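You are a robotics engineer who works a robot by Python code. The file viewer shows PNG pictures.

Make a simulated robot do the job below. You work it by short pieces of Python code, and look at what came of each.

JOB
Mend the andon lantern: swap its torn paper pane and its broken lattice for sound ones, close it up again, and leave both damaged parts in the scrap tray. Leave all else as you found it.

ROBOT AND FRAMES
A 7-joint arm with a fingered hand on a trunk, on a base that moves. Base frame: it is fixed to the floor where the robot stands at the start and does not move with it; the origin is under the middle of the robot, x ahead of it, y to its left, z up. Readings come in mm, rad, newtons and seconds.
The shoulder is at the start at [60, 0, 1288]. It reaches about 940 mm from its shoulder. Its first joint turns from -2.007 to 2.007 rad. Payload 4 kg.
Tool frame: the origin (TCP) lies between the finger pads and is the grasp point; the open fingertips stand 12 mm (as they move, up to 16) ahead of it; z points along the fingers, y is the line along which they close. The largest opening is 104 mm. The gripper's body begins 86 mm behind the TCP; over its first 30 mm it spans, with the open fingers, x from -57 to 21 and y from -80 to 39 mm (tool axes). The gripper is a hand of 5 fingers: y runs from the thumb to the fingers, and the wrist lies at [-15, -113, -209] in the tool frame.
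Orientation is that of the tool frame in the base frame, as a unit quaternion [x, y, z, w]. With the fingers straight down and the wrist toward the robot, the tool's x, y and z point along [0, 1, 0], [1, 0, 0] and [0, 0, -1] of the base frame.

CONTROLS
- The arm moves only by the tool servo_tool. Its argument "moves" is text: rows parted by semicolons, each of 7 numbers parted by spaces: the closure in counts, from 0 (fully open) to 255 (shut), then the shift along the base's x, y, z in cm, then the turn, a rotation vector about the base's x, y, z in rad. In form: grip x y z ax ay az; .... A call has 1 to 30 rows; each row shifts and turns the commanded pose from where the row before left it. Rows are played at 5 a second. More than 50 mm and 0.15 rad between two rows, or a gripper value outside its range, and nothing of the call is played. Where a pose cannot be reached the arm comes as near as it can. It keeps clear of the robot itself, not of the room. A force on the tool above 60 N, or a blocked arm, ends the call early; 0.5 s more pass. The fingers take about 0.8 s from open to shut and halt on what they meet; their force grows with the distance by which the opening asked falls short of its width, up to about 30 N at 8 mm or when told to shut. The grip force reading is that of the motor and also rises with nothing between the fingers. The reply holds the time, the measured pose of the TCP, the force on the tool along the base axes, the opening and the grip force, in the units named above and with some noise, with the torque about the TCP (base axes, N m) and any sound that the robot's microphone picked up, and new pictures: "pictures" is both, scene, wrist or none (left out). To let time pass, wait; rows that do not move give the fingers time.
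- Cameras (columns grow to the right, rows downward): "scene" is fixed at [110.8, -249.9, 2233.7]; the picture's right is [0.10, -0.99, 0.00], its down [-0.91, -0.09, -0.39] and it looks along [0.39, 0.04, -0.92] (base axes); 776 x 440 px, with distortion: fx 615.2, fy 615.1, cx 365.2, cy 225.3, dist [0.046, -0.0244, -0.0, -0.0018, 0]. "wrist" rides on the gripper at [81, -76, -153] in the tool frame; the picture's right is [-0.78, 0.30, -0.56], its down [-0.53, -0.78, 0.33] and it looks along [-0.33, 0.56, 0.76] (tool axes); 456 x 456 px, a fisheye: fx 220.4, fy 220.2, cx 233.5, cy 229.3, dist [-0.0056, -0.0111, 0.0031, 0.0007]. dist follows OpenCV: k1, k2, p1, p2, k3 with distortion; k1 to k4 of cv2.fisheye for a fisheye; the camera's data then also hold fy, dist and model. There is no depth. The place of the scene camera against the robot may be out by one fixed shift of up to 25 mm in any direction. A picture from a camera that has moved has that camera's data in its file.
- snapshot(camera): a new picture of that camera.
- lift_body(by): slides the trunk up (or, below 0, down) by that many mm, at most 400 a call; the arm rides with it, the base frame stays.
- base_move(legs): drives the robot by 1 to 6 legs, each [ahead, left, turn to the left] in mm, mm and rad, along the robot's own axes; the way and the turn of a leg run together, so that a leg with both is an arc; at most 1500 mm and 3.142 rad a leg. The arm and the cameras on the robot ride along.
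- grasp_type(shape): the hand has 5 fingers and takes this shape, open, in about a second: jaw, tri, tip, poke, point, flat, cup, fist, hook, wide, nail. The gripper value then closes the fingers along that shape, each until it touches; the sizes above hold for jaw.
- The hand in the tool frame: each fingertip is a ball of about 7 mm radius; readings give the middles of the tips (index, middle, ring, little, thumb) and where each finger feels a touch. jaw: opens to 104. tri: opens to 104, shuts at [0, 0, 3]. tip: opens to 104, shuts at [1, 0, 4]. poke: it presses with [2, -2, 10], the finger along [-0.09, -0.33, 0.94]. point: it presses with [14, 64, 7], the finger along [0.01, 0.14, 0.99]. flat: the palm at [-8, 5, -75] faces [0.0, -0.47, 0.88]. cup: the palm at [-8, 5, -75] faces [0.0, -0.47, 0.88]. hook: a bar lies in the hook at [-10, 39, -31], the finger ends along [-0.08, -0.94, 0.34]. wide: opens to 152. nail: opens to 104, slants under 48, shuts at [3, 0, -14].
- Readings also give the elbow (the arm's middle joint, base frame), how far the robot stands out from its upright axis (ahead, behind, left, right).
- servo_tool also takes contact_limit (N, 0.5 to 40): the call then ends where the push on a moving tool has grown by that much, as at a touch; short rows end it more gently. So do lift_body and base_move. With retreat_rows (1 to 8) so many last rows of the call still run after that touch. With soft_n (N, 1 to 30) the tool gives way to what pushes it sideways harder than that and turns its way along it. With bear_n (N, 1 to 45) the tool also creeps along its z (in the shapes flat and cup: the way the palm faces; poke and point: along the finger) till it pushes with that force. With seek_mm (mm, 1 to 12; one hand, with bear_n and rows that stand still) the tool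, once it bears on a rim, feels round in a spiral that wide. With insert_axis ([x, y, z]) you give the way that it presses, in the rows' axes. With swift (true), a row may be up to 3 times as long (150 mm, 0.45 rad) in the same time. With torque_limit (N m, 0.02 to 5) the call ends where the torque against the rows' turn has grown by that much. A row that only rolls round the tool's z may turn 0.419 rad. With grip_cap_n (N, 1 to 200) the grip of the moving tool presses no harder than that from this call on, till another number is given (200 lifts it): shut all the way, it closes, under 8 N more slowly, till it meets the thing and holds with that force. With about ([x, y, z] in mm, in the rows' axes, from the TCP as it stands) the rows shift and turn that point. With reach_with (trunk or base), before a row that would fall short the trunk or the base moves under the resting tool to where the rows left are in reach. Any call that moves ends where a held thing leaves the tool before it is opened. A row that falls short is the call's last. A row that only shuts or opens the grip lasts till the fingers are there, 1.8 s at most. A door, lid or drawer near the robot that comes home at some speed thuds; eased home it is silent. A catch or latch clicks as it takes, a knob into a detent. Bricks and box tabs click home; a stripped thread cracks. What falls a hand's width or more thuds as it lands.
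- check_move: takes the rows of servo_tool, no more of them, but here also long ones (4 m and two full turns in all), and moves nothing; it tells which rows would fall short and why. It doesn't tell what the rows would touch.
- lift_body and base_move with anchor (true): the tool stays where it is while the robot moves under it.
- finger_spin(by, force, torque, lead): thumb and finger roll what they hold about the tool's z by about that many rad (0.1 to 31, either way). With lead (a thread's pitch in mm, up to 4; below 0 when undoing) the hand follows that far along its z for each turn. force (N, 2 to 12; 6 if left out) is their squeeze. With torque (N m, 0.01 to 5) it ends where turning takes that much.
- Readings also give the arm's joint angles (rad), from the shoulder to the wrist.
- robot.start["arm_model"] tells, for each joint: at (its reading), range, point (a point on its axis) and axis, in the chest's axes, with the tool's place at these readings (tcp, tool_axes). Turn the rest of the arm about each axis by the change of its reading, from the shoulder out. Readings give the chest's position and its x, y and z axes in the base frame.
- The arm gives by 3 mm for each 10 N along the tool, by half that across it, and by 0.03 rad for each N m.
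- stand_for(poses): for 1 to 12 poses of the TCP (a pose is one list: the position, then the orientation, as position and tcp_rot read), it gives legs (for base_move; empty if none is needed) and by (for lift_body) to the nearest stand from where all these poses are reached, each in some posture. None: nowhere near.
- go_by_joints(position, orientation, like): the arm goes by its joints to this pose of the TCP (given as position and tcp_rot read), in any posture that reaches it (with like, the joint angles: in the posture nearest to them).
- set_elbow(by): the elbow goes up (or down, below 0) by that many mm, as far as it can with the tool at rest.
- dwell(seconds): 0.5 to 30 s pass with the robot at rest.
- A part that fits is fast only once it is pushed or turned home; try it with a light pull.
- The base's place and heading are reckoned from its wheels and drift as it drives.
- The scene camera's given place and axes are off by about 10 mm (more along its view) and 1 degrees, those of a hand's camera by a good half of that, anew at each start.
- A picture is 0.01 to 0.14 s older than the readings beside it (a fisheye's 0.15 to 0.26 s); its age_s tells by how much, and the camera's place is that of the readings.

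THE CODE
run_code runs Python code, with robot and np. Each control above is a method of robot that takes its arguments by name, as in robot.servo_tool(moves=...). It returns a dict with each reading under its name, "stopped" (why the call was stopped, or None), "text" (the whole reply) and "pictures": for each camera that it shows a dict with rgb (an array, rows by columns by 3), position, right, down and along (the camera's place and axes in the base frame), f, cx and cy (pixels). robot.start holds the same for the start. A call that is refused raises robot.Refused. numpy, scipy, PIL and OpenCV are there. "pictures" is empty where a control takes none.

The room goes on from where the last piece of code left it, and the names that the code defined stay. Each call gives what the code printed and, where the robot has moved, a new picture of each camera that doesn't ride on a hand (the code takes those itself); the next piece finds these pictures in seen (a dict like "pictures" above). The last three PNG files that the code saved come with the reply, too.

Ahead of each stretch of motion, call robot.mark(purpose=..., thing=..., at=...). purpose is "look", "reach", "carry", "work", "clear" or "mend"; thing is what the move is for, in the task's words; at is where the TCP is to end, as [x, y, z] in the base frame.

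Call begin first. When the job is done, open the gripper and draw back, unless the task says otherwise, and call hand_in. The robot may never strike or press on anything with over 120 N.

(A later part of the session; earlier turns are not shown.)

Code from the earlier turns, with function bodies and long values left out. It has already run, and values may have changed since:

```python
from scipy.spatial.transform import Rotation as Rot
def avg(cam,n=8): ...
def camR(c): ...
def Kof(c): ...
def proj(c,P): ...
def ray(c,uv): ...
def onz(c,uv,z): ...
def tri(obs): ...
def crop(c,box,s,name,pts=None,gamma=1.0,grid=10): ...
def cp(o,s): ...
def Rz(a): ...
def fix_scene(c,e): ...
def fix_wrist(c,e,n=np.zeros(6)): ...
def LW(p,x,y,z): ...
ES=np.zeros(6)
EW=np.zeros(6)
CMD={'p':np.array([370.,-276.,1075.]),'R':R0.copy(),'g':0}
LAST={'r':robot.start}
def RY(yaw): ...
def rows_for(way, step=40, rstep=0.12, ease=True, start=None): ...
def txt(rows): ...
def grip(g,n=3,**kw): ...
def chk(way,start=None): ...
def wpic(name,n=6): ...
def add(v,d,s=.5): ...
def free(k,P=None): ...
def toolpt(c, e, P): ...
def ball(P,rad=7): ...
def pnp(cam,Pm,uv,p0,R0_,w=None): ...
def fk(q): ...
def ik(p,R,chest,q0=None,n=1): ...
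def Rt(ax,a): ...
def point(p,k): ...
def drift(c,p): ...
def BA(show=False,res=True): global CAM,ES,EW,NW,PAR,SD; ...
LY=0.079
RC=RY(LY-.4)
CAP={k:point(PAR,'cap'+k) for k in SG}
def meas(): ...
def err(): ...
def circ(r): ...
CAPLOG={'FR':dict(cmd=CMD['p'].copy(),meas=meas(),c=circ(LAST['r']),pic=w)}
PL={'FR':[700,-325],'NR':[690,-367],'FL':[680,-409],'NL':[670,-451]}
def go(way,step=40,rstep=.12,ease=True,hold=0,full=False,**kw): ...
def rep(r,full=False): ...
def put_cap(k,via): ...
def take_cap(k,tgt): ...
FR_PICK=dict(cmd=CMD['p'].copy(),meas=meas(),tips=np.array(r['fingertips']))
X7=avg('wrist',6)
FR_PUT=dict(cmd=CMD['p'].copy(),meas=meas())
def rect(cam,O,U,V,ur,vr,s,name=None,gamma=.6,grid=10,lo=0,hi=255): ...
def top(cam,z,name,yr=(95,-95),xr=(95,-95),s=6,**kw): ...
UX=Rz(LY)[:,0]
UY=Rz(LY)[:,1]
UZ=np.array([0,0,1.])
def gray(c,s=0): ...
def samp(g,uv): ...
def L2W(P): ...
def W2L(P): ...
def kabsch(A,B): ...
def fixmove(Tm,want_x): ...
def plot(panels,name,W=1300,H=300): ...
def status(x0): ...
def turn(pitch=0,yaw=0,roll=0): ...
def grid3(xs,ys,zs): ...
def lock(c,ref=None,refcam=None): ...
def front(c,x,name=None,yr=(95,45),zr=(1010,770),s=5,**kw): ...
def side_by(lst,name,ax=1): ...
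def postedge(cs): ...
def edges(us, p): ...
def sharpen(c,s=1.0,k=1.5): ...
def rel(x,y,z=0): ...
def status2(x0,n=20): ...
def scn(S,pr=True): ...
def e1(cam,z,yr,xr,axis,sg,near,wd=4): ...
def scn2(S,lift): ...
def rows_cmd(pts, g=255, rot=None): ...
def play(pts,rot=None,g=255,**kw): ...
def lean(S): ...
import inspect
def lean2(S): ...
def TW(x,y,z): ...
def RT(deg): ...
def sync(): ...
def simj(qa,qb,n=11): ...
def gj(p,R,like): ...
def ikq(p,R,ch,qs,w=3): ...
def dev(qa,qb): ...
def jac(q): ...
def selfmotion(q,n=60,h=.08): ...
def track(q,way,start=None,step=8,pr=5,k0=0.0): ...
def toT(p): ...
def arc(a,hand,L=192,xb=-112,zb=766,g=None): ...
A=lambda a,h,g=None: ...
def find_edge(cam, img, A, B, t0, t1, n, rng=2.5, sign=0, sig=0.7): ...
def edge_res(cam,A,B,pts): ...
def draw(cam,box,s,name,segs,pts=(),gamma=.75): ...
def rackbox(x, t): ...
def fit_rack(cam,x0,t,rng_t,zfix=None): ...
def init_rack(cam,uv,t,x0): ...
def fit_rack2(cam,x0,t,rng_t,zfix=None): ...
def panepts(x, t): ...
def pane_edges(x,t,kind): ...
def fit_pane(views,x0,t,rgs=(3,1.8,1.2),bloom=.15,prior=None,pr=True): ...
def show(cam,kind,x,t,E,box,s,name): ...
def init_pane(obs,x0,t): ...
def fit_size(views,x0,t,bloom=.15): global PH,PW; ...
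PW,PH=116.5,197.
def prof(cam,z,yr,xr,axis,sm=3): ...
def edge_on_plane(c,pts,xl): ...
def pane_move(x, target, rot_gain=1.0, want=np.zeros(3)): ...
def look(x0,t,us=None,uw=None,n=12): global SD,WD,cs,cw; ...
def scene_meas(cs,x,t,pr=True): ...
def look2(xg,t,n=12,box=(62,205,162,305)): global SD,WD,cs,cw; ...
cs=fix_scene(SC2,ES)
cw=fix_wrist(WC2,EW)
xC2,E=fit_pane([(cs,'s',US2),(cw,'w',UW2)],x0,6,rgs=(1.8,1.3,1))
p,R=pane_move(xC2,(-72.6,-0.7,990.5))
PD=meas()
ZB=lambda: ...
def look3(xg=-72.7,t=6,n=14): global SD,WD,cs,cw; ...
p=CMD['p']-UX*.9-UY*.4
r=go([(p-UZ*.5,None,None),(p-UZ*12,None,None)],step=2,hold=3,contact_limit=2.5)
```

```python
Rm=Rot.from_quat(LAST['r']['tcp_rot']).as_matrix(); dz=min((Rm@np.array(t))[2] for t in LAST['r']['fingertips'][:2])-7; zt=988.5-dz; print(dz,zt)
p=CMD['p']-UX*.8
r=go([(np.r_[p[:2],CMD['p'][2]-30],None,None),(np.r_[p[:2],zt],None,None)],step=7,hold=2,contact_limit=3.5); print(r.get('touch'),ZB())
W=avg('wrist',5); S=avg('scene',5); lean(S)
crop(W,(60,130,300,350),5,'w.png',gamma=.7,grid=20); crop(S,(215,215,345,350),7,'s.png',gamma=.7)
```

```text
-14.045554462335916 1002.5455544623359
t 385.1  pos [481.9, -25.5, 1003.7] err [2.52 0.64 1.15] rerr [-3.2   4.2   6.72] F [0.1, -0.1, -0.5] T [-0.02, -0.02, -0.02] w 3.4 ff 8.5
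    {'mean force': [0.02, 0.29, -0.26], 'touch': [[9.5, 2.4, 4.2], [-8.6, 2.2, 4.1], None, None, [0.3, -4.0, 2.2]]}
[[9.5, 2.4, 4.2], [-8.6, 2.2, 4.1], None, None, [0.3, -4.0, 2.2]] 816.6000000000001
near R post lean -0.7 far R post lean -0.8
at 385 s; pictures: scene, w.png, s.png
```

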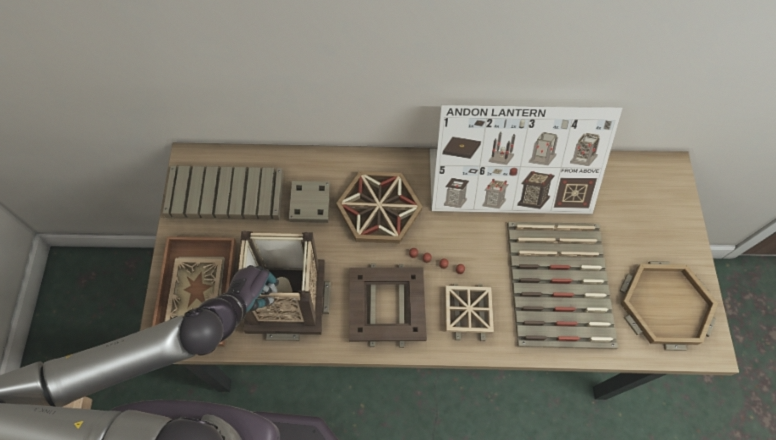

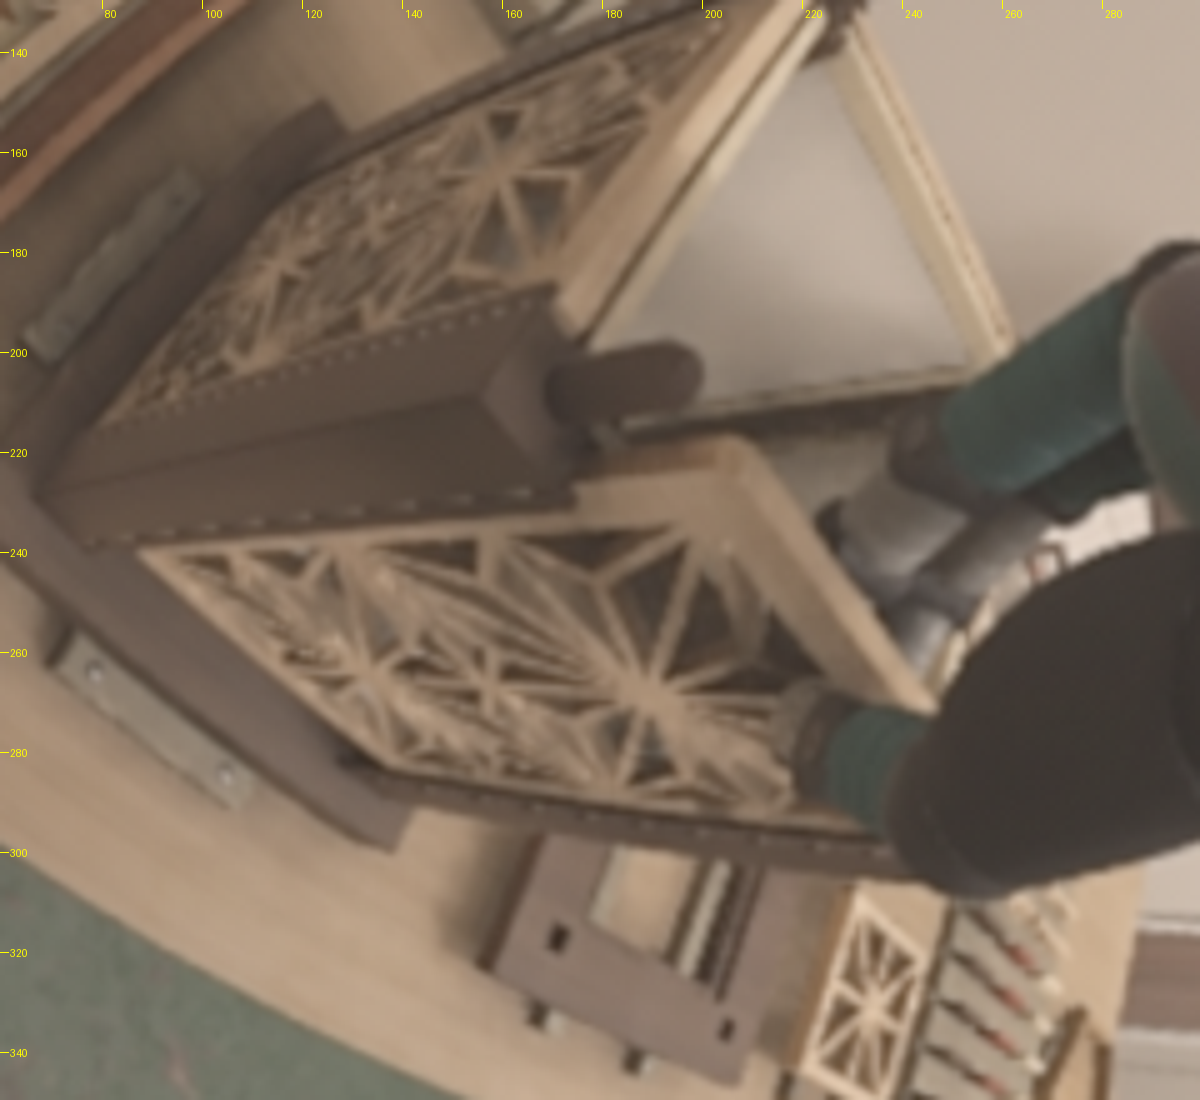

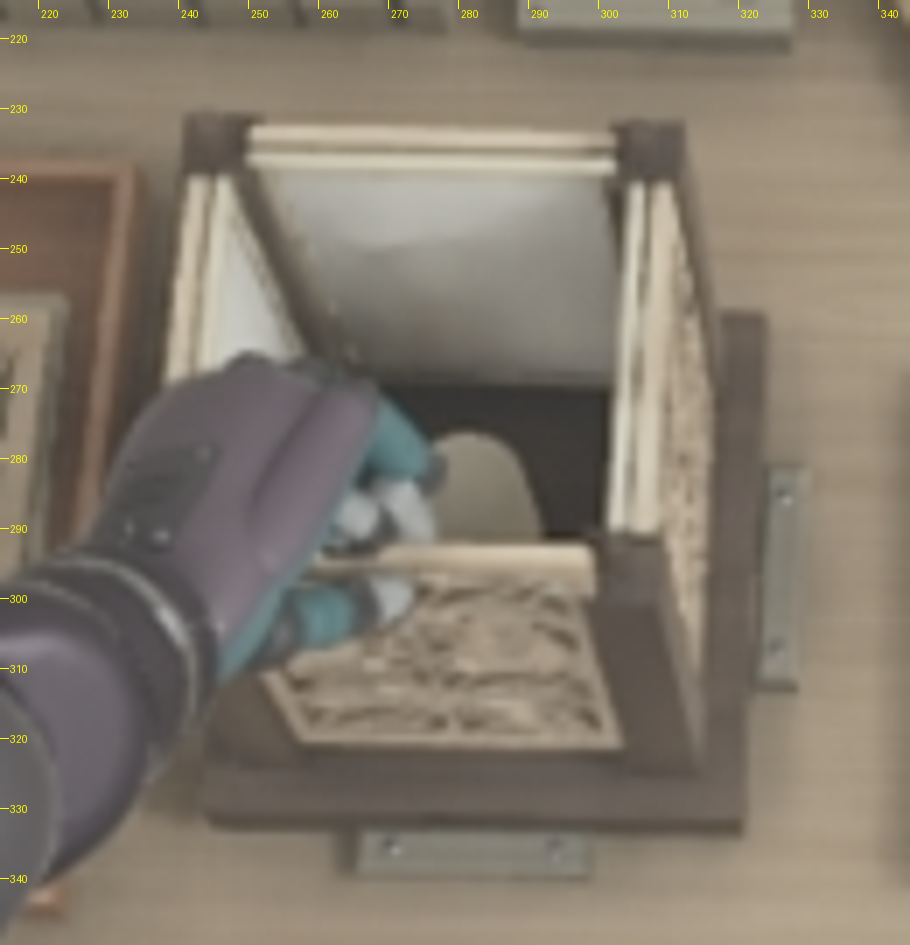

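```python
robot.mark(purpose='clear',thing='sound lattice',at=list(CMD['p']+UZ*45))
r=grip(222,n=3)
W=avg('wrist',5); S=avg('scene',5); lean(S)
crop(W,(60,130,300,350),5,'w.png',gamma=.7,grid=20); crop(S,(215,215,345,350),7,'s.png',gamma=.7)
print(FR_PICK,FR_PUT); print(r['joint angles'],r['elbow']); ch=np.array(r['chest position'])
wf=[(CMD['p']+UZ*45,None,None),(np.array([480,-130,1060]),RY(LY)@Rt('y',-.25),None),(np.array([485,-270,950]),RY(LY),None),(np.array([485.7,-279.2,778.5]),RY(LY),None),(np.array([485.7,-279.2,1050]),RY(LY),None),(np.array([482,-30,1050]),RY(LY),None),(np.array([680,-330,900]),RC,None),(np.array([696,-322,772]),RC,None)]
qe=track(r['joint angles'],wf,pr=12)
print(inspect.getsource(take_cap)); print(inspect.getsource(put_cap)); print(CAP,CAPLOG,PL)
```

```text
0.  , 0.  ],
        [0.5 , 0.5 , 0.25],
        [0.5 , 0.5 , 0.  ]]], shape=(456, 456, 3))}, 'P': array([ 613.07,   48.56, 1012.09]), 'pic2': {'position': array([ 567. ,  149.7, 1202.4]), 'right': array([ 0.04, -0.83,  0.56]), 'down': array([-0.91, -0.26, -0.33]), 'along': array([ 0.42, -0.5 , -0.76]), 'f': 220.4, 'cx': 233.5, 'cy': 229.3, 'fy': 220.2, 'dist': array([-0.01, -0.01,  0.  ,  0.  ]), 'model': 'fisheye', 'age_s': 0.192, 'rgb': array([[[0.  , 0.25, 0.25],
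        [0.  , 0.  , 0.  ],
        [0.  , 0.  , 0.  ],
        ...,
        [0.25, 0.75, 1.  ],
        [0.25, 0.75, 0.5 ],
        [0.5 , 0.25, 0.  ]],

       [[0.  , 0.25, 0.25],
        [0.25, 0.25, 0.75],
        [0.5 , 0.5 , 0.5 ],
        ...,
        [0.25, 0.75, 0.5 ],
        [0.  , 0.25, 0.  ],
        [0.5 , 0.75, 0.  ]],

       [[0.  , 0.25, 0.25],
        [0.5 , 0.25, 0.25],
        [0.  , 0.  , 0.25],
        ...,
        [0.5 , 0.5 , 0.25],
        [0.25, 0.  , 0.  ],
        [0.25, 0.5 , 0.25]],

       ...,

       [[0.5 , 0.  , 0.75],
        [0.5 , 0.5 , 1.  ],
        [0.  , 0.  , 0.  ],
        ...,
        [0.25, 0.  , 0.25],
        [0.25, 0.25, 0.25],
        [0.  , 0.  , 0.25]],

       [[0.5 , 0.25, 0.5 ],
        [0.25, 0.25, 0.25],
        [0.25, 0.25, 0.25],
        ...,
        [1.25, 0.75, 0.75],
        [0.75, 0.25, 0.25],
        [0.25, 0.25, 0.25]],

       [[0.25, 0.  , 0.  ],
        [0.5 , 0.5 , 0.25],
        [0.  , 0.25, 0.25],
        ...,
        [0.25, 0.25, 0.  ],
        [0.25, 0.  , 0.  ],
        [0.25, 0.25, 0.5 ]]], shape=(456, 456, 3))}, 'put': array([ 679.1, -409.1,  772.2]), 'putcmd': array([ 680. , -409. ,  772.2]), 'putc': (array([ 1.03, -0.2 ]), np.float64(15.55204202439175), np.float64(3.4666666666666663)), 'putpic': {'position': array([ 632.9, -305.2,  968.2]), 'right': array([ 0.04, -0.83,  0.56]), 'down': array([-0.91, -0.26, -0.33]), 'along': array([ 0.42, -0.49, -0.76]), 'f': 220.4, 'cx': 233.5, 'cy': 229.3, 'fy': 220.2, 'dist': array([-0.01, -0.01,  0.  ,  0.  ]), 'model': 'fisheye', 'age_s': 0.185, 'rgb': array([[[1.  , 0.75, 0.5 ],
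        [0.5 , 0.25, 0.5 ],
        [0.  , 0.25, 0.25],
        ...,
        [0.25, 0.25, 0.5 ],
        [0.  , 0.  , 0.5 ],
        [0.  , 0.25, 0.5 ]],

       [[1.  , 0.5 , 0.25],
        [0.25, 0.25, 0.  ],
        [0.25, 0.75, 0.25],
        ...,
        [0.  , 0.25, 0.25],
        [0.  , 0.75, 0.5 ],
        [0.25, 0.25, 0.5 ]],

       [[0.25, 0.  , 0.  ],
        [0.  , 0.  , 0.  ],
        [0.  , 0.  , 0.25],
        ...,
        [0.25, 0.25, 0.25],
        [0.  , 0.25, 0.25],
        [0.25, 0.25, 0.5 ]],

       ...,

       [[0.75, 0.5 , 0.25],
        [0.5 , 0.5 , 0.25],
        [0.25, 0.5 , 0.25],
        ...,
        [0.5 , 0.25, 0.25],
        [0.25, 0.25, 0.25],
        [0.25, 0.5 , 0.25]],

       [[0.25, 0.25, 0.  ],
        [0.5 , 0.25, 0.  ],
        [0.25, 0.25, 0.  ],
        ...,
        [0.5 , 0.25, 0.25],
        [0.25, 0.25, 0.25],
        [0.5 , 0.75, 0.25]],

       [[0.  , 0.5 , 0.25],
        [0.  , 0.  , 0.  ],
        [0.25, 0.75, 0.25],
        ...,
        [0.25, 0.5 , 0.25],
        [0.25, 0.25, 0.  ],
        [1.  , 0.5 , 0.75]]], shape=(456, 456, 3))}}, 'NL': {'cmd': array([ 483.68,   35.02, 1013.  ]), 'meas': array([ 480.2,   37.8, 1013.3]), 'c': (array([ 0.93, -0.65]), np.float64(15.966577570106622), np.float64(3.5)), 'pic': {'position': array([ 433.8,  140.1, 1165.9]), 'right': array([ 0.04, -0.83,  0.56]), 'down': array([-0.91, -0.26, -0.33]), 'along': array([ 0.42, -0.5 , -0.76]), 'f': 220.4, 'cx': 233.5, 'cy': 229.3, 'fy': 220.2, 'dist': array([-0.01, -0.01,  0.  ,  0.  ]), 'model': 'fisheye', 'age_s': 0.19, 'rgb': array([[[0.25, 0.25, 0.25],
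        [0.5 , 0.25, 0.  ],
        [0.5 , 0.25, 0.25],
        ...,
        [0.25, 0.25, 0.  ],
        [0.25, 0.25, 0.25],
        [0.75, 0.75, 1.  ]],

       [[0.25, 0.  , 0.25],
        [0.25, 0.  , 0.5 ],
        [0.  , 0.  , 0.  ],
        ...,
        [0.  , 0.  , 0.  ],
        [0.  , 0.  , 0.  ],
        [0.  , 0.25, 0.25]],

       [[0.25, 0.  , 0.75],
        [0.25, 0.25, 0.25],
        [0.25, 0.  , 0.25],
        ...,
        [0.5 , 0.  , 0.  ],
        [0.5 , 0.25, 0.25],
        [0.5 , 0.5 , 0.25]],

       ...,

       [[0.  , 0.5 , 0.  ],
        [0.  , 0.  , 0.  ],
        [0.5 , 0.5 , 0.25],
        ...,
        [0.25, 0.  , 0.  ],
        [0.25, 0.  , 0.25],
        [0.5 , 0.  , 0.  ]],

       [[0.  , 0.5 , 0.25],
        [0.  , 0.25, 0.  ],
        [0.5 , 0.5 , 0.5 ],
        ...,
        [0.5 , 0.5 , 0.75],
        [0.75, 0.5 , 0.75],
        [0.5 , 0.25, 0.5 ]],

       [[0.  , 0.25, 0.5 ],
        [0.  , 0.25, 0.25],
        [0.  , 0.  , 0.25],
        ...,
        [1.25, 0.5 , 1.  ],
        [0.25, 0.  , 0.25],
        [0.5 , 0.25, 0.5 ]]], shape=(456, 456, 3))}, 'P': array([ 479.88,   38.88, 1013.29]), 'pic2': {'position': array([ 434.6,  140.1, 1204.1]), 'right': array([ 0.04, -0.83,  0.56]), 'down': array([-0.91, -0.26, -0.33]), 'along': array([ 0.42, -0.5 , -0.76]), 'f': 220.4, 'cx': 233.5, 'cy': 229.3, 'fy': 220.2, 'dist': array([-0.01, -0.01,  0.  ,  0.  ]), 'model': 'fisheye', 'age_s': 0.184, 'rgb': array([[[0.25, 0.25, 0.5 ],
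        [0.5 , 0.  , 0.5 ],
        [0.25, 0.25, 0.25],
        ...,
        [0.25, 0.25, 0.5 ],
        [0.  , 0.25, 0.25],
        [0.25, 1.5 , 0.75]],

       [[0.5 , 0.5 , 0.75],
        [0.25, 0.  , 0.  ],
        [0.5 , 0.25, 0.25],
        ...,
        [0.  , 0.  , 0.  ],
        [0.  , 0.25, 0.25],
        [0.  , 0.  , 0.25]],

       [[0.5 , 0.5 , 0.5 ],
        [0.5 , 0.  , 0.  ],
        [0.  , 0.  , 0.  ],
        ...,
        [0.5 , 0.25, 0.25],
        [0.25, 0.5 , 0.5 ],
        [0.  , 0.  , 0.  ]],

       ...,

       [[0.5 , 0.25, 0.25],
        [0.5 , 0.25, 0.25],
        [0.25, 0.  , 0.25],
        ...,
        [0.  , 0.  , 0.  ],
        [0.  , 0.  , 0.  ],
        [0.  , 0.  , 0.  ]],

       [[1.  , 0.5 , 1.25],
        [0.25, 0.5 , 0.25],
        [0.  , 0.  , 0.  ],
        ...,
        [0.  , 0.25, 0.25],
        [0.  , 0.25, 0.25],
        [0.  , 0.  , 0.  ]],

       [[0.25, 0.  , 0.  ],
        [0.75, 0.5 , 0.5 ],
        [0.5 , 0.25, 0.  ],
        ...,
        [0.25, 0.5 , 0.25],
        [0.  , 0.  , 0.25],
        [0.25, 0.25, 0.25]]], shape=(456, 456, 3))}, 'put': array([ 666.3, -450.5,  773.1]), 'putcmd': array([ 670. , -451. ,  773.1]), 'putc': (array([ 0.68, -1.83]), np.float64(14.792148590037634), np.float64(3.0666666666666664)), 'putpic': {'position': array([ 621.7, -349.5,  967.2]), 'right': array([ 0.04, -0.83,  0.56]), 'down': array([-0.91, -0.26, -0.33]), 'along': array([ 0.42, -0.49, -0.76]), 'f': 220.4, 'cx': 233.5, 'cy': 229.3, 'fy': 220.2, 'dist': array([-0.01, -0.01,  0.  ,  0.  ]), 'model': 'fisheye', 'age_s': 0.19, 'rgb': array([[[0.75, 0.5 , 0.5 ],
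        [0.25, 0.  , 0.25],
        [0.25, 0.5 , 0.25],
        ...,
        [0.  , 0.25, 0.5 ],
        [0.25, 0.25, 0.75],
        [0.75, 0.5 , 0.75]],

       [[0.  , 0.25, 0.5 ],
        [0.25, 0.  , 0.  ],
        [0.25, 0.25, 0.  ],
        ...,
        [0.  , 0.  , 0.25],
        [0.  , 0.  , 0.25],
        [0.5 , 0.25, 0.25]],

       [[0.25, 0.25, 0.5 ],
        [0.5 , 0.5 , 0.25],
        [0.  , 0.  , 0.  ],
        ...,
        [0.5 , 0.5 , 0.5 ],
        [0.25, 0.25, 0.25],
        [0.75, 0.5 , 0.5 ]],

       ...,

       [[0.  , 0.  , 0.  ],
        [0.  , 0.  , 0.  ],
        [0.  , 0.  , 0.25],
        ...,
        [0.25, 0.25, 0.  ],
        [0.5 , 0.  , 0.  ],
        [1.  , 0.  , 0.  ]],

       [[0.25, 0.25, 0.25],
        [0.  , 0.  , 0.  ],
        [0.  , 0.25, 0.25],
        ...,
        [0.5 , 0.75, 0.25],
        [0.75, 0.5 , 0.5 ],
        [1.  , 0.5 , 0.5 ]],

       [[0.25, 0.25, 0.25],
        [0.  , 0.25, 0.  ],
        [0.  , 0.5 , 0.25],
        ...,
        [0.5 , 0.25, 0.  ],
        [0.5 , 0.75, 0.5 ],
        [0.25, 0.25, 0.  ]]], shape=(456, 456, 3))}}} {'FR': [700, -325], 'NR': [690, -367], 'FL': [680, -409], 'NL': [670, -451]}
at 387 s; pictures: scene, w.png, s.png
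```

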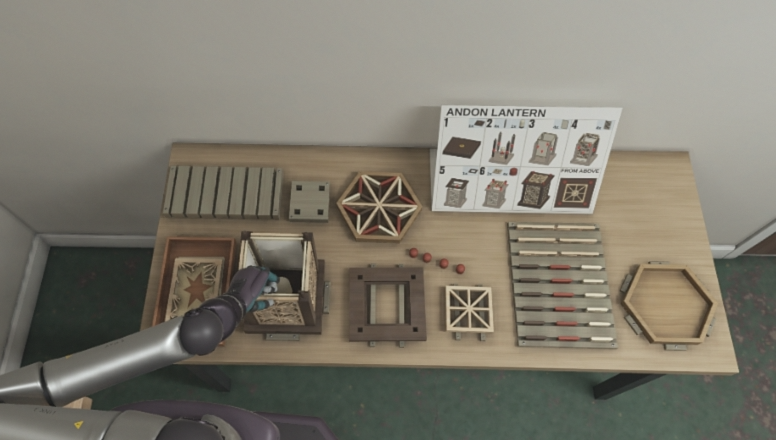

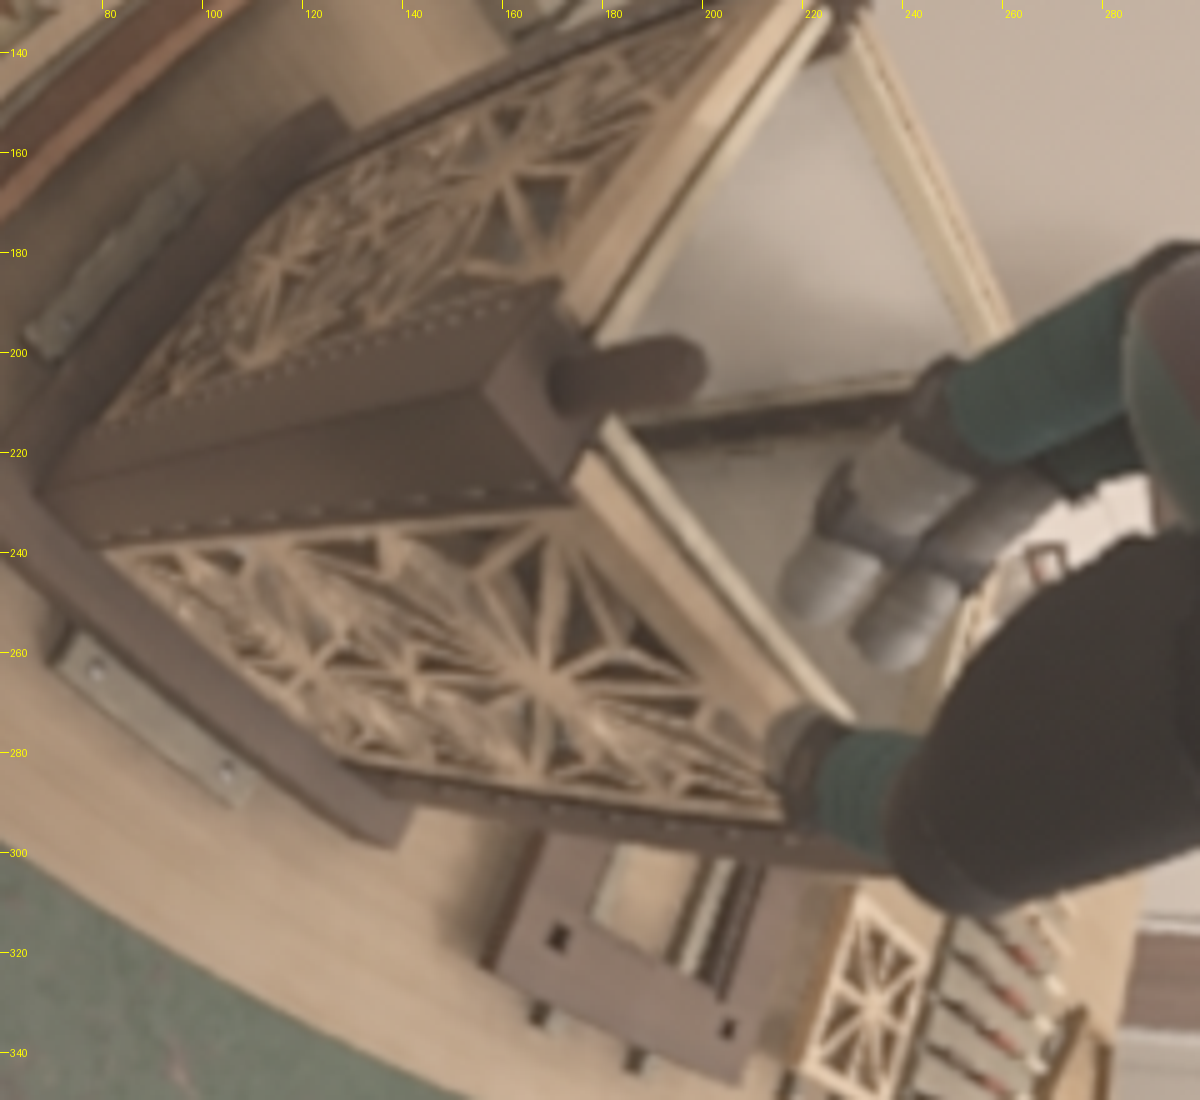

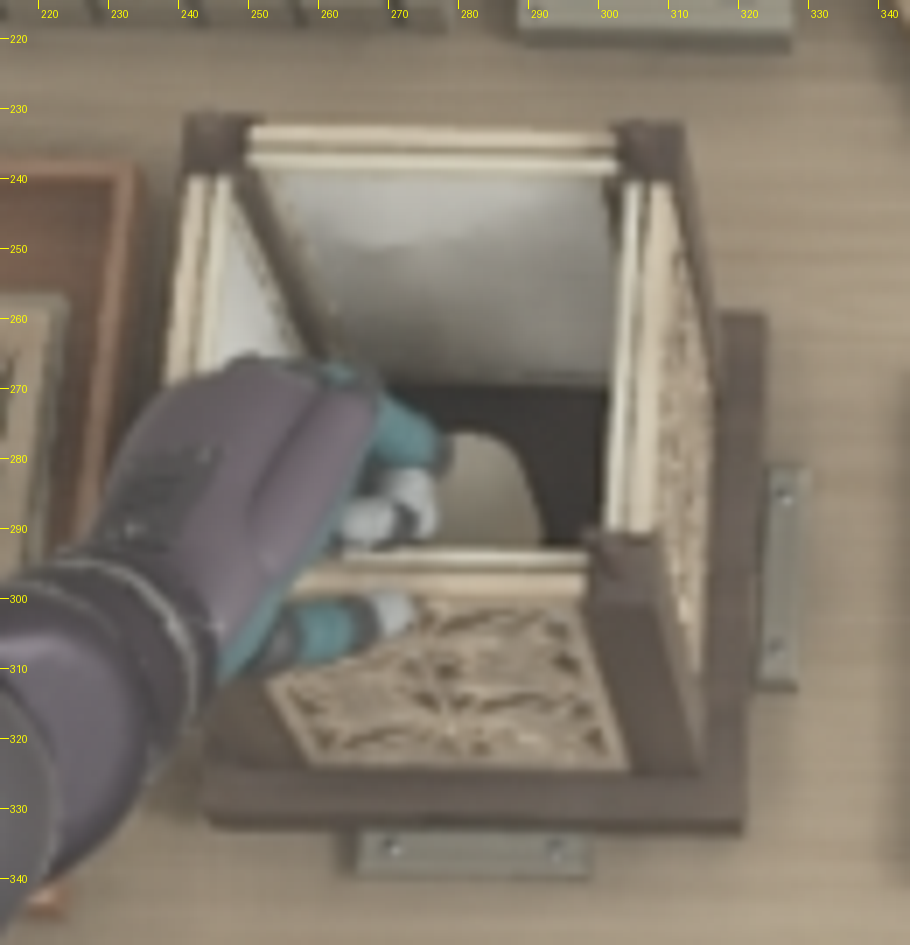

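```python
print(FR_PICK,FR_PUT); r=LAST['r']; print(r['joint angles'],r['elbow'])
qe=track(r['joint angles'],wf,pr=12)
print(CAP)
for k,v in CAPLOG.items(): print(k,{a:b for a,b in v.items() if not isinstance(b,dict)})
```

```text
{'cmd': array([482.52, -28.39, 995.5 ]), 'meas': array([482.1, -29.6, 995.9]), 'tips': array([[  8.9,  24.8,   3.8],
       [ -9.1,  24.5,   3.8],
       [-24.8,  -6.1, -62.9],
       [-36. ,  -7.8, -68.8],
       [  0.1, -25.8,   2.7]])} {'cmd': array([ 486., -278.,  778.]), 'meas': array([ 485.7, -279.2,  778.5])}
[-1.463, 1.677, -1.183, 2.475, -0.552, -0.808, 1.515] [179.3, 348.1, 1241.7]
[ 480.  -76. 1054.] [-1.12  1.54 -1.42  2.51 -0.75 -1.13  1.33] e 0.0 elbow [ 296.  318. 1291.]
[ 481. -163. 1034.] [-0.57  1.52 -1.4   2.35 -0.82 -1.47  1.13] e 0.0 elbow [ 438.  191. 1298.]
[ 484. -238.  975.] [-0.19  1.61 -1.28  2.08 -0.79 -1.59  1.06] e 0.0 elbow [ 487.   70. 1265.]
[ 485. -273.  895.] [-0.03  1.74 -1.15  1.87 -0.69 -1.55  1.03] e 0.0 elbow [ 488.   13. 1220.]
[ 486. -278.  800.] [ 0.03  1.89 -1.02  1.68 -0.55 -1.42  0.97] e 0.0 elbow [ 475.   -8. 1169.]
[ 486. -279.  853.] [ 0.01  1.81 -1.1   1.78 -0.63 -1.49  1.  ] e 0.0 elbow [ 484.    1. 1197.]
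[ 486. -279.  949.] [-0.03  1.66 -1.26  1.92 -0.8  -1.61  1.07] e 0.0 elbow [ 492.   14. 1247.]
[ 486. -279. 1045.] [-0.06  1.52 -1.46  1.98 -0.98 -1.72  1.15] e 0.0 elbow [ 492.   23. 1296.]
[ 484. -189. 1050.] [-0.34  1.49 -1.46  2.21 -0.97 -1.68  1.19] e 0.0 elbow [ 472.  119. 1306.]
[ 483.  -93. 1050.] [-0.69  1.46 -1.44  2.39 -0.92 -1.55  1.32] e 0.0 elbow [ 411.  226. 1317.]
[ 498.  -55. 1038.] [-0.86  1.47 -1.39  2.39 -0.85 -1.41  1.45] e 0.0 elbow [ 370.  268. 1315.]
[ 547. -129. 1001.] [-0.61  1.55 -1.32  2.16 -0.78 -1.36  1.49] e 0.0 elbow [ 430.  204. 1286.]
[ 596. -202.  964.] [-0.4   1.63 -1.29  1.9  -0.75 -1.25  1.57] e 0.0 elbow [ 465.  139. 1260.]
[ 644. -276.  927.] [-0.19  1.7  -1.28  1.59 -0.76 -1.11  1.7 ] e 0.0 elbow [ 484.   70. 1236.]
[ 683. -328.  875.] [-0.02  1.79 -1.27  1.27 -0.78 -0.94  1.83] e 0.0 elbow [ 485.   10. 1204.]
[ 695. -322.  780.] [ 0.05  1.94 -1.21  1.04 -0.69 -0.78  1.82] e 0.0 elbow [ 469.  -13. 1153.]
[ 696. -322.  772.] [ 0.06  1.96 -1.21  1.01 -0.68 -0.76  1.82] e 0.0 elbow [ 467.  -16. 1148.]
{'FL': array([ 613.68,   50.27, 1009.81]), 'FR': array([ 624.18,  -81.71, 1009.81]), 'NL': array([ 481.7 ,   39.77, 1009.81]), 'NR': array([ 492.2 ,  -92.21, 1009.81])}
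FR {'cmd': array([ 625.3 ,  -81.36, 1012.5 ]), 'meas': array([ 622.6,  -81.3, 1012. ]), 'c': (array([-2.8 ,  2.27]), np.float64(15.466412281593113), np.float64(3.6333333333333333)), 'put': array([ 696.6, -322.3,  771.6])}
NR {'cmd': array([ 494.16,  -96.18, 1012.3 ]), 'meas': array([ 491.5,  -95.4, 1012.2]), 'c': (array([1.65, 0.85]), np.float64(15.76277370820856), np.float64(3.6666666666666665)), 'P': array([ 492.83,  -94.11, 1012.19]), 'put': array([ 687.3, -366.4,  772.7]), 'putcmd': array([ 690. , -367. ,  772.7]), 'putc': (array([2.14, 0.04]), np.float64(15.021331624357261), np.float64(3.766666666666667))}
FL {'cmd': array([ 616.59,   46.28, 1012.3 ]), 'meas': array([ 612.9,   47.7, 1012.1]), 'c': (array([ 0.87, -0.12]), np.float64(17.69341115145922), np.float64(3.8000000000000003)), 'P': array([ 613.07,   48.56, 1012.09]), 'put': array([ 679.1, -409.1,  772.2]), 'putcmd': array([ 680. , -409. ,  772.2]), 'putc': (array([ 1.03, -0.2 ]), np.float64(15.55204202439175), np.float64(3.4666666666666663))}
NL {'cmd': array([ 483.68,   35.02, 1013.  ]), 'meas': array([ 480.2,   37.8, 1013.3]), 'c': (array([ 0.93, -0.65]), np.float64(15.966577570106622), np.float64(3.5)), 'P': array([ 479.88,   38.88, 1013.29]), 'put': array([ 666.3, -450.5,  773.1]), 'putcmd': array([ 670. , -451. ,  773.1]), 'putc': (array([ 0.68, -1.83]), np.float64(14.792148590037634), np.float64(3.0666666666666664))}
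at 387 s; pictures: none, as the robot has not moved
```

```python
robot.mark(purpose='reach',thing='top frame',at=[485.7,-279.2,778.5])
r=go([(CMD['p']+UZ*38,None,None),(np.array([482,-90,1055]),RY(LY)@Rt('y',-.2),180),(np.array([484,-170,1040]),RY(LY),140)],step=30,rstep=.11); print(r['joint angles'],r['elbow'])
r=robot.set_elbow(by=230); rep(r); print(r['joint angles'],r['elbow'])
ch=np.array(r['chest position']); qe=track(r['joint angles'],wf[2:],pr=20)
```

```text
t 389.2  pos [486.2, -171.1, 1041.1] err [ 2.2 -1.1  1.1] rerr [-4.07 -4.41  4.46] F [0.1, -0.3, 0.9] T [-0.01, -0.02, -0.01] w 46.2 ff 0.0
[-0.398, 1.506, -1.374, 2.246, -0.894, -1.625, 1.162] [463.3, 136.0, 1313.9]
t 391.2  pos [485.5, -169.0, 1040.5] err [1.5 1.  0.5] rerr [-4.18 -1.58  7.29] F [-0.1, -0.1, -0.3] T [0.02, 0.01, 0.01] w 46.2 ff 0.1
[0.045, 0.763, -0.737, 2.246, -1.175, -0.888, 0.724] [384.3, -11.0, 1546.8]
[ 485. -271.  925.] [ 0.35  1.2  -0.64  1.9  -1.09 -1.04  0.62] e 0.0 elbow [ 449. -113. 1423.]
[ 486. -279.  791.] [ 0.44  1.55 -0.52  1.63 -0.9  -1.02  0.51] e 0.0 elbow [ 460. -151. 1303.]
[ 486. -279.  950.] [ 0.35  1.14 -0.68  1.91 -1.15 -1.05  0.67] e 0.0 elbow [ 442. -109. 1442.]
[ 485. -220. 1050.] [ 0.13  0.8  -0.8   2.14 -1.31 -0.96  0.81] e 0.0 elbow [ 394.  -33. 1538.]
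[ 482.  -61. 1050.] [-0.31  0.64 -0.71  2.43 -0.88 -0.73  0.7 ] e 0.0 elbow [ 343.   64. 1575.]
[ 547. -129. 1000.] [-0.14  0.9  -0.64  2.16 -0.85 -0.74  0.82] e 0.0 elbow [ 415.   37. 1513.]
[ 628. -252.  939.] [ 0.13  1.17 -0.58  1.69 -0.97 -0.63  1.09] e 0.0 elbow [ 463.  -43. 1431.]
[ 687. -326.  843.] [ 0.3   1.49 -0.52  1.19 -1.08 -0.48  1.33] e 0.0 elbow [ 477. -106. 1323.]
[ 696. -322.  772.] [ 0.34  1.68 -0.49  0.98 -1.03 -0.43  1.33] e 0.0 elbow [ 472. -116. 1257.]
at 391 s; pictures: scene
```

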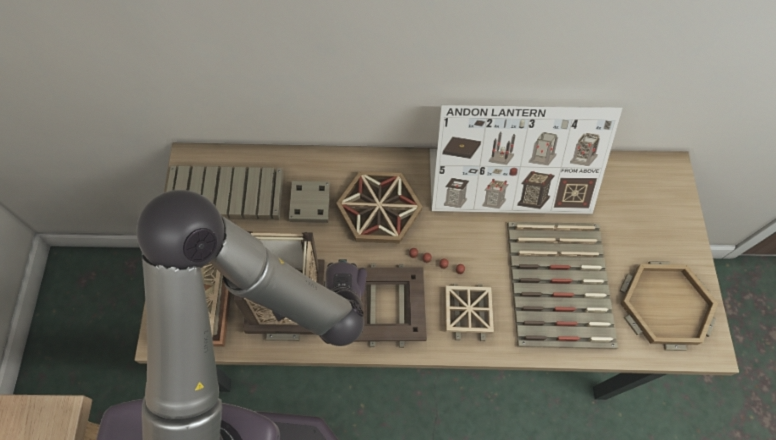

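```python
S=avg('scene',10); W=avg('wrist',8); cs=fix_scene(S,ES); cw=fix_wrist(W,EW)
FC0=np.array([556,-272,782.])
rect(cs,FC0,UY,UX,(105,-105),(105,-105),5,'s.png',gamma=.7); rect(cw,FC0,UY,UX,(105,-105),(105,-105),5,'w.png',gamma=.7)
crop(X7,(60,130,400,400),3.5,'z.png',gamma=.7,grid=20)
```

```text
at 391 s; pictures: s.png, w.png, z.png
```

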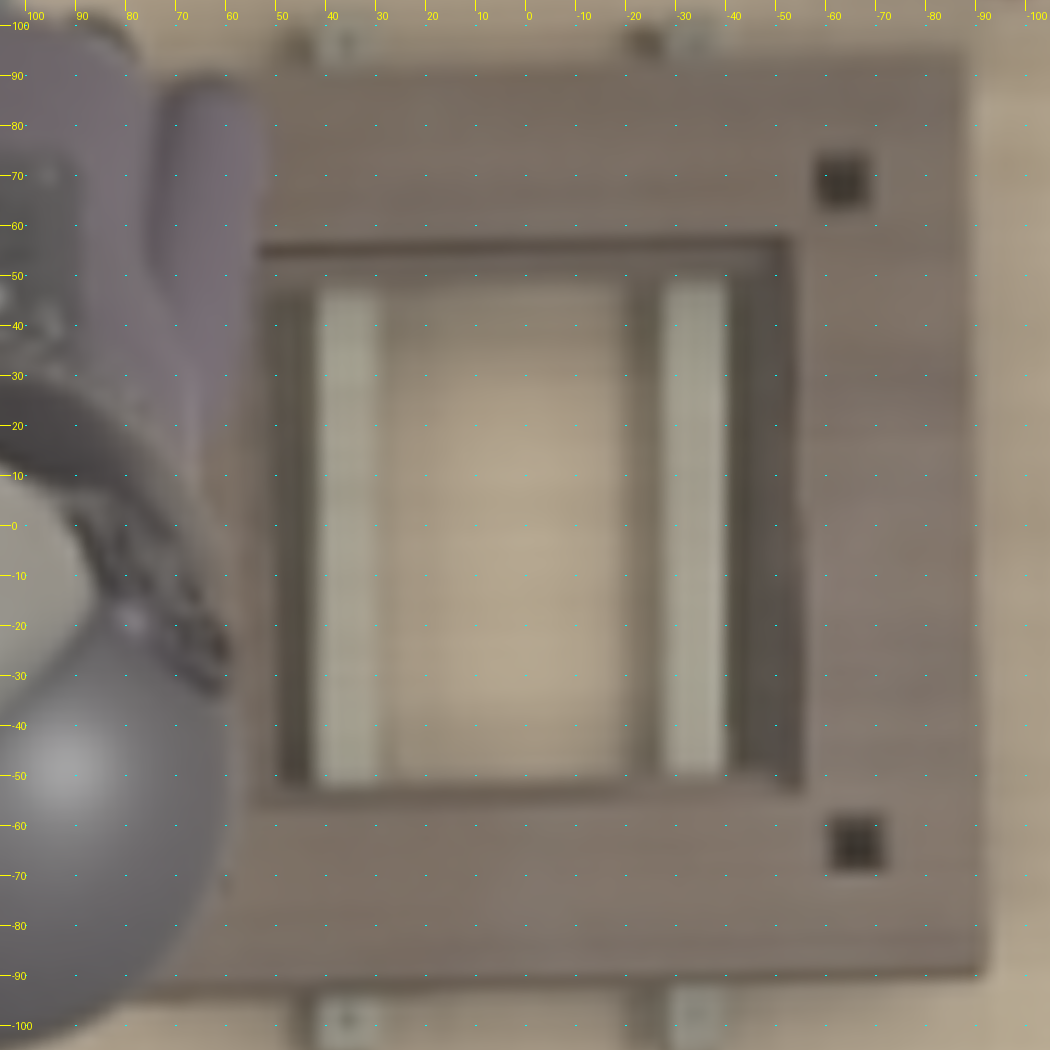

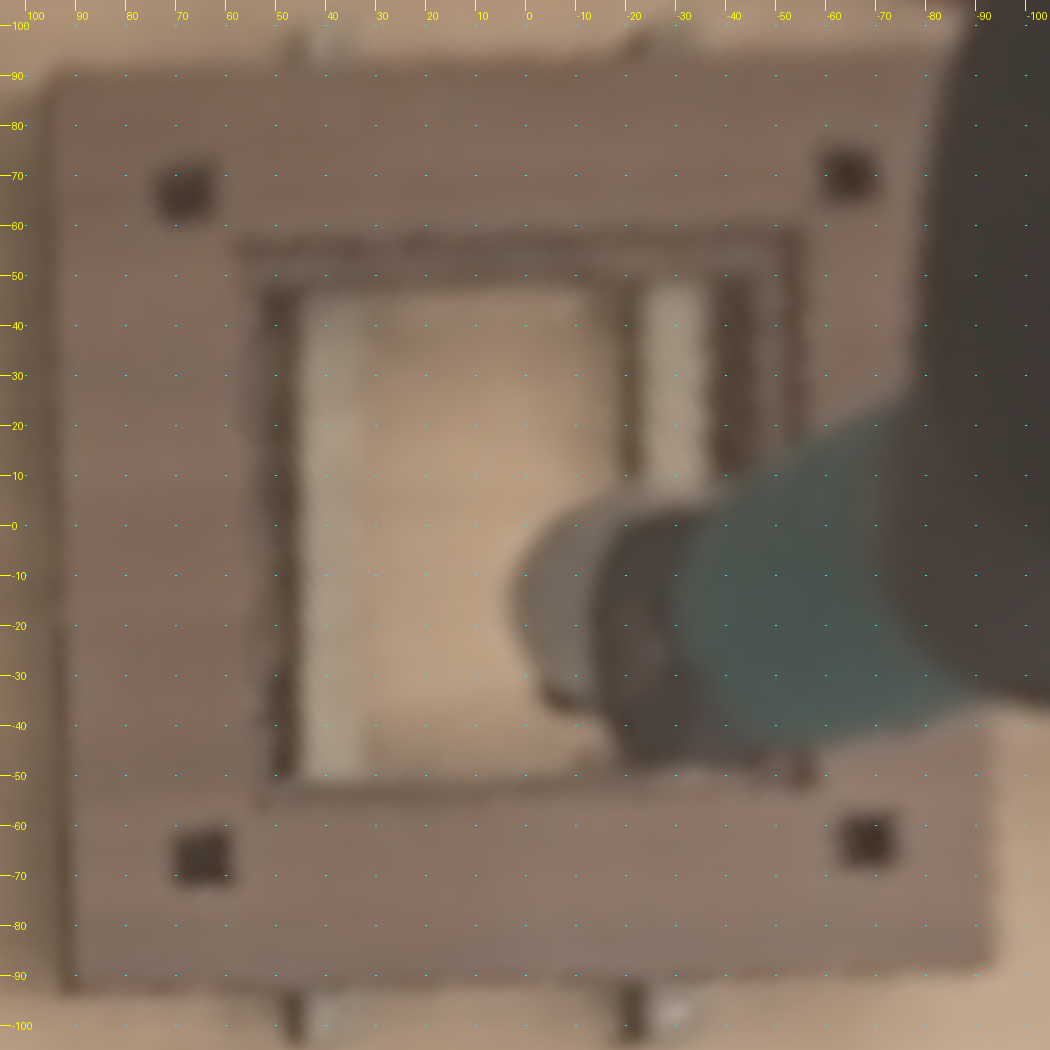

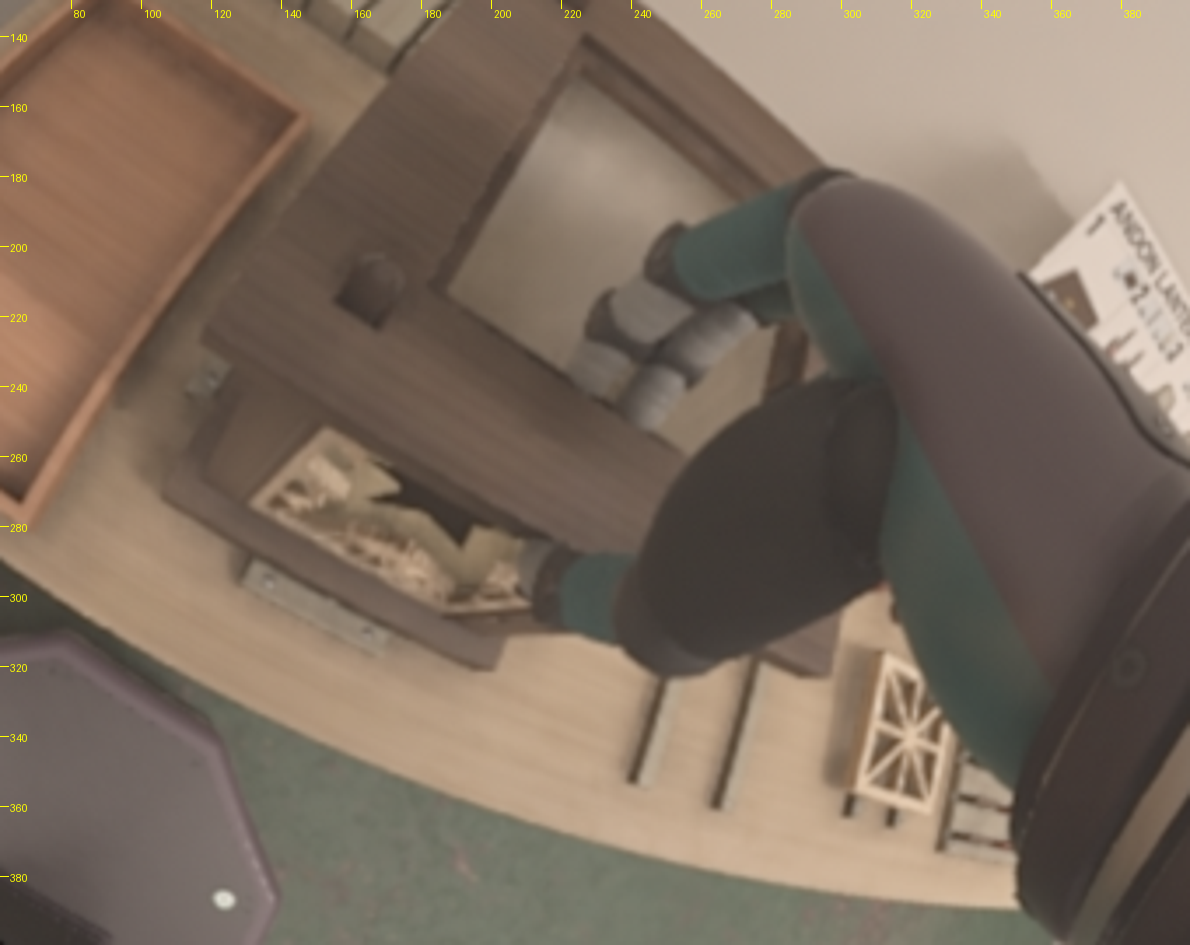

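```python
RF=RY(LY+.024); PF=np.array([486.3,-278.6,778.3])
robot.mark(purpose='reach',thing='top frame',at=list(PF))
r=go([(np.array([485,-262,960]),RF,115),(PF+[0,0,90],RF,105),(PF+[0,0,24],RF,105)],step=35)
e=err(); r=go([(PF-np.r_[e[:2]*.7,0],None,112)],step=8,contact_limit=4,grip_cap_n=25); assert not r['stopped']
r=grip(255,n=3,grip_cap_n=25); print(r['touch']); PF2=meas()
XF2=avg('wrist',6); crop(XF2,(60,100,400,400),3.5,'w.png',gamma=.7,grid=20)
```

```text
t 394.5  pos [489.8, -278.7, 803.0] err [ 3.5 -0.1  0.7] rerr [ 0.29 -5.65  1.72] F [0.3, 0.3, -0.9] T [0.0, 0.01, -0.03] w 61.5 ff 0.0
t 396.4  pos [484.0, -277.6, 780.2] err [0.15 0.93 1.9 ] rerr [ 0.29 -5.65  1.72] F [0.3, -0.4, -0.2] T [-0.02, 0.0, -0.01] w 59.3 ff 0.0
t 398.7  pos [483.9, -277.4, 779.9] err [0.05 1.13 1.6 ] rerr [ 0.29 -5.65  1.72] F [-0.5, 0.0, 0.7] T [-0.03, 0.02, -0.01] w 32.9 ff 25.0
    {'mean force': [0.1, -0.2, 0.07], 'touch': [[8.1, 20.4, 4.1], [-8.4, 19.4, 3.9], None, None, [-0.4, -21.6, 2.3]]}
   tips [[8.2, 24.7, 4.6], [-8.3, 24.8, 4.4], [-25.3, -6.0, -64.0], [-37.0, -6.1, -69.3], [0.2, -26.1, 3.4]]
[[8.1, 20.4, 4.1], [-8.4, 19.4, 3.9], None, None, [-0.4, -21.6, 2.3]]
at 399 s; pictures: scene, w.png
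```

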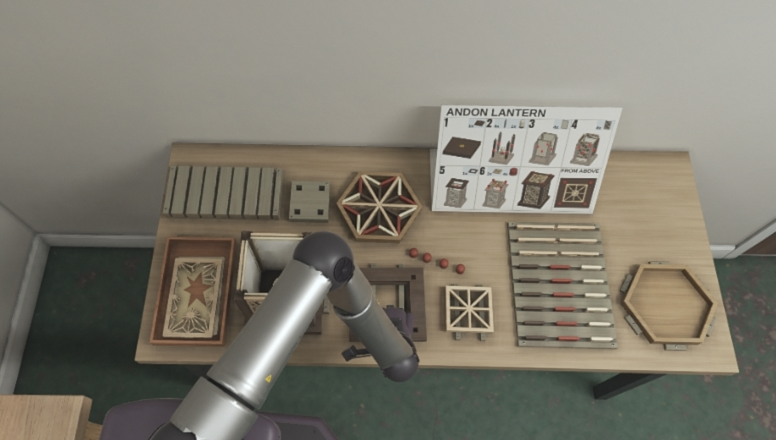

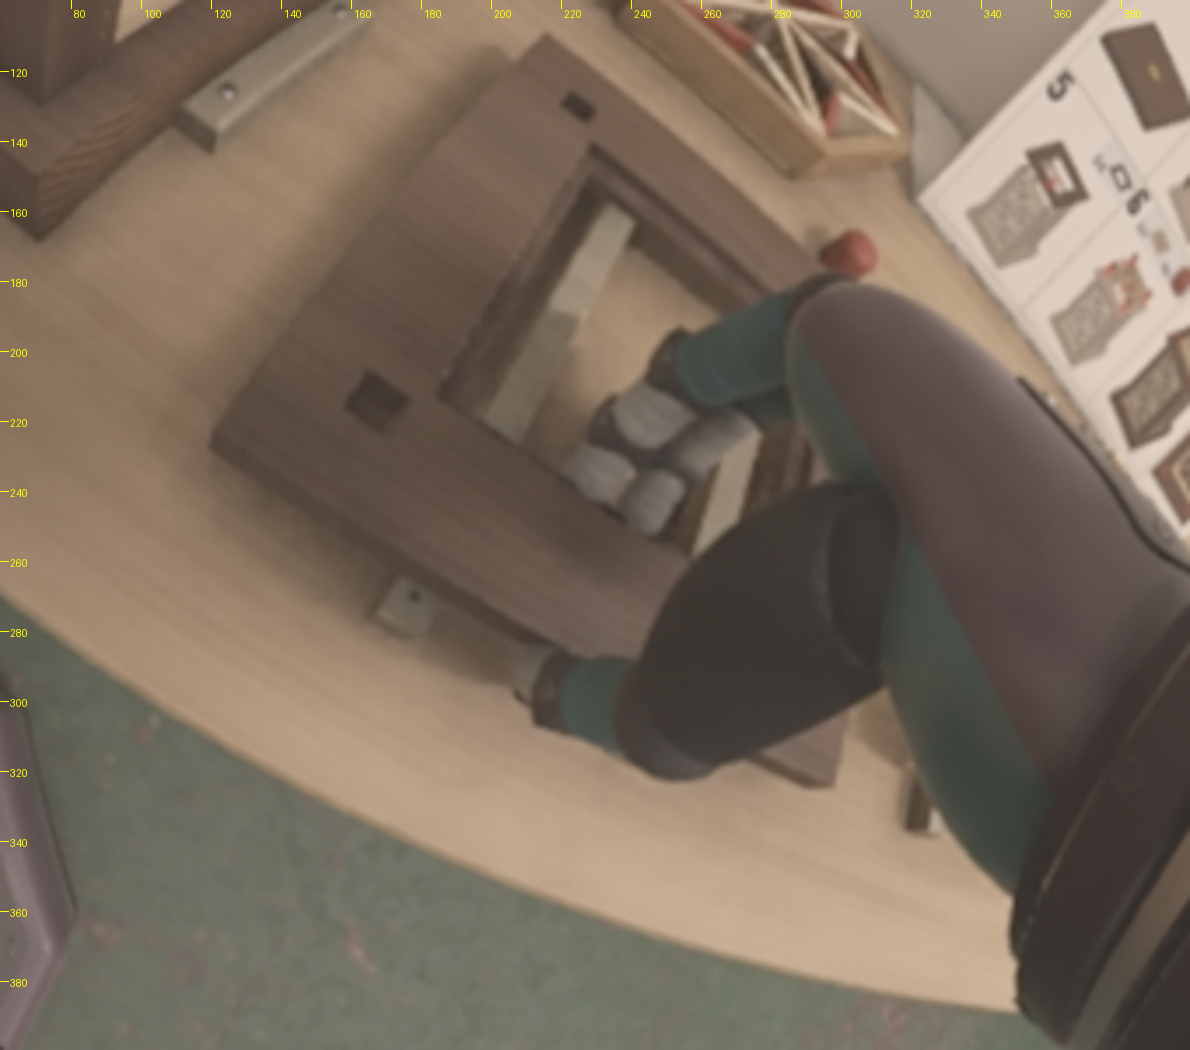

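```python
robot.mark(purpose='carry',thing='top frame',at=[482.1,-29,996])
r=go([(CMD['p']+UZ*20,None,None)],step=8); print(r['touch'])
assert r['touch'][0] and r['touch'][1] and r['touch'][4]
RF0=Rot.from_rotvec(-UY*.02).as_matrix()@RY(LY)
r=go([(np.array([485,-275,1000]),RF0,None),(np.array([484,-235,1058]),RF0,None),(np.array([482,-70,1060]),RF0,None),(np.array([481.5,-28,1045]),RF0,None),(np.array([481.5,-28,1036]),RF0,None)],step=25,hold=3); print(r['touch'],r['joint angles'],r['elbow'])
WF=avg('wrist',10); SF=avg('scene',10)
crop(WF,(60,100,400,400),3.5,'w.png',gamma=.6,grid=20); crop(SF,(215,195,345,350),7,'s.png',gamma=.7)
```

```text
t 400.0  pos [485.2, -278.2, 799.7] err [1.35 0.33 1.4 ] rerr [-1.48  1.34  3.06] F [-0.1, 0.4, -1.3] T [-0.03, 0.14, 0.01] w 32.3 ff 25.3
    {'touch': [[10.3, 21.3, 4.5], [-7.9, 20.9, 4.5], None, None, [-0.1, -21.3, 3.2]]}
[[10.3, 21.3, 4.5], [-7.9, 20.9, 4.5], None, None, [-0.1, -21.3, 3.2]]
t 406.0  pos [482.6, -28.9, 1036.1] err [ 1.1 -0.9  0.1] rerr [-6.44 -0.07 -1.25] F [-0.5, 0.5, -1.4] T [0.01, 0.11, 0.01] w 31.8 ff 25.3
    {'mean force': [-0.15, 0.05, -1.47], 'touch': [[8.3, 21.2, 4.0], [-8.7, 19.8, 3.7], None, None, [1.1, -21.3, 3.4]]}
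[[8.3, 21.2, 4.0], [-8.7, 19.8, 3.7], None, None, [1.1, -21.3, 3.4]] [-0.408, 0.656, -0.672, 2.468, -0.698, -0.724, 0.632] [339.2, 84.4, 1562.3]
at 406 s; pictures: scene, w.png, s.png
```

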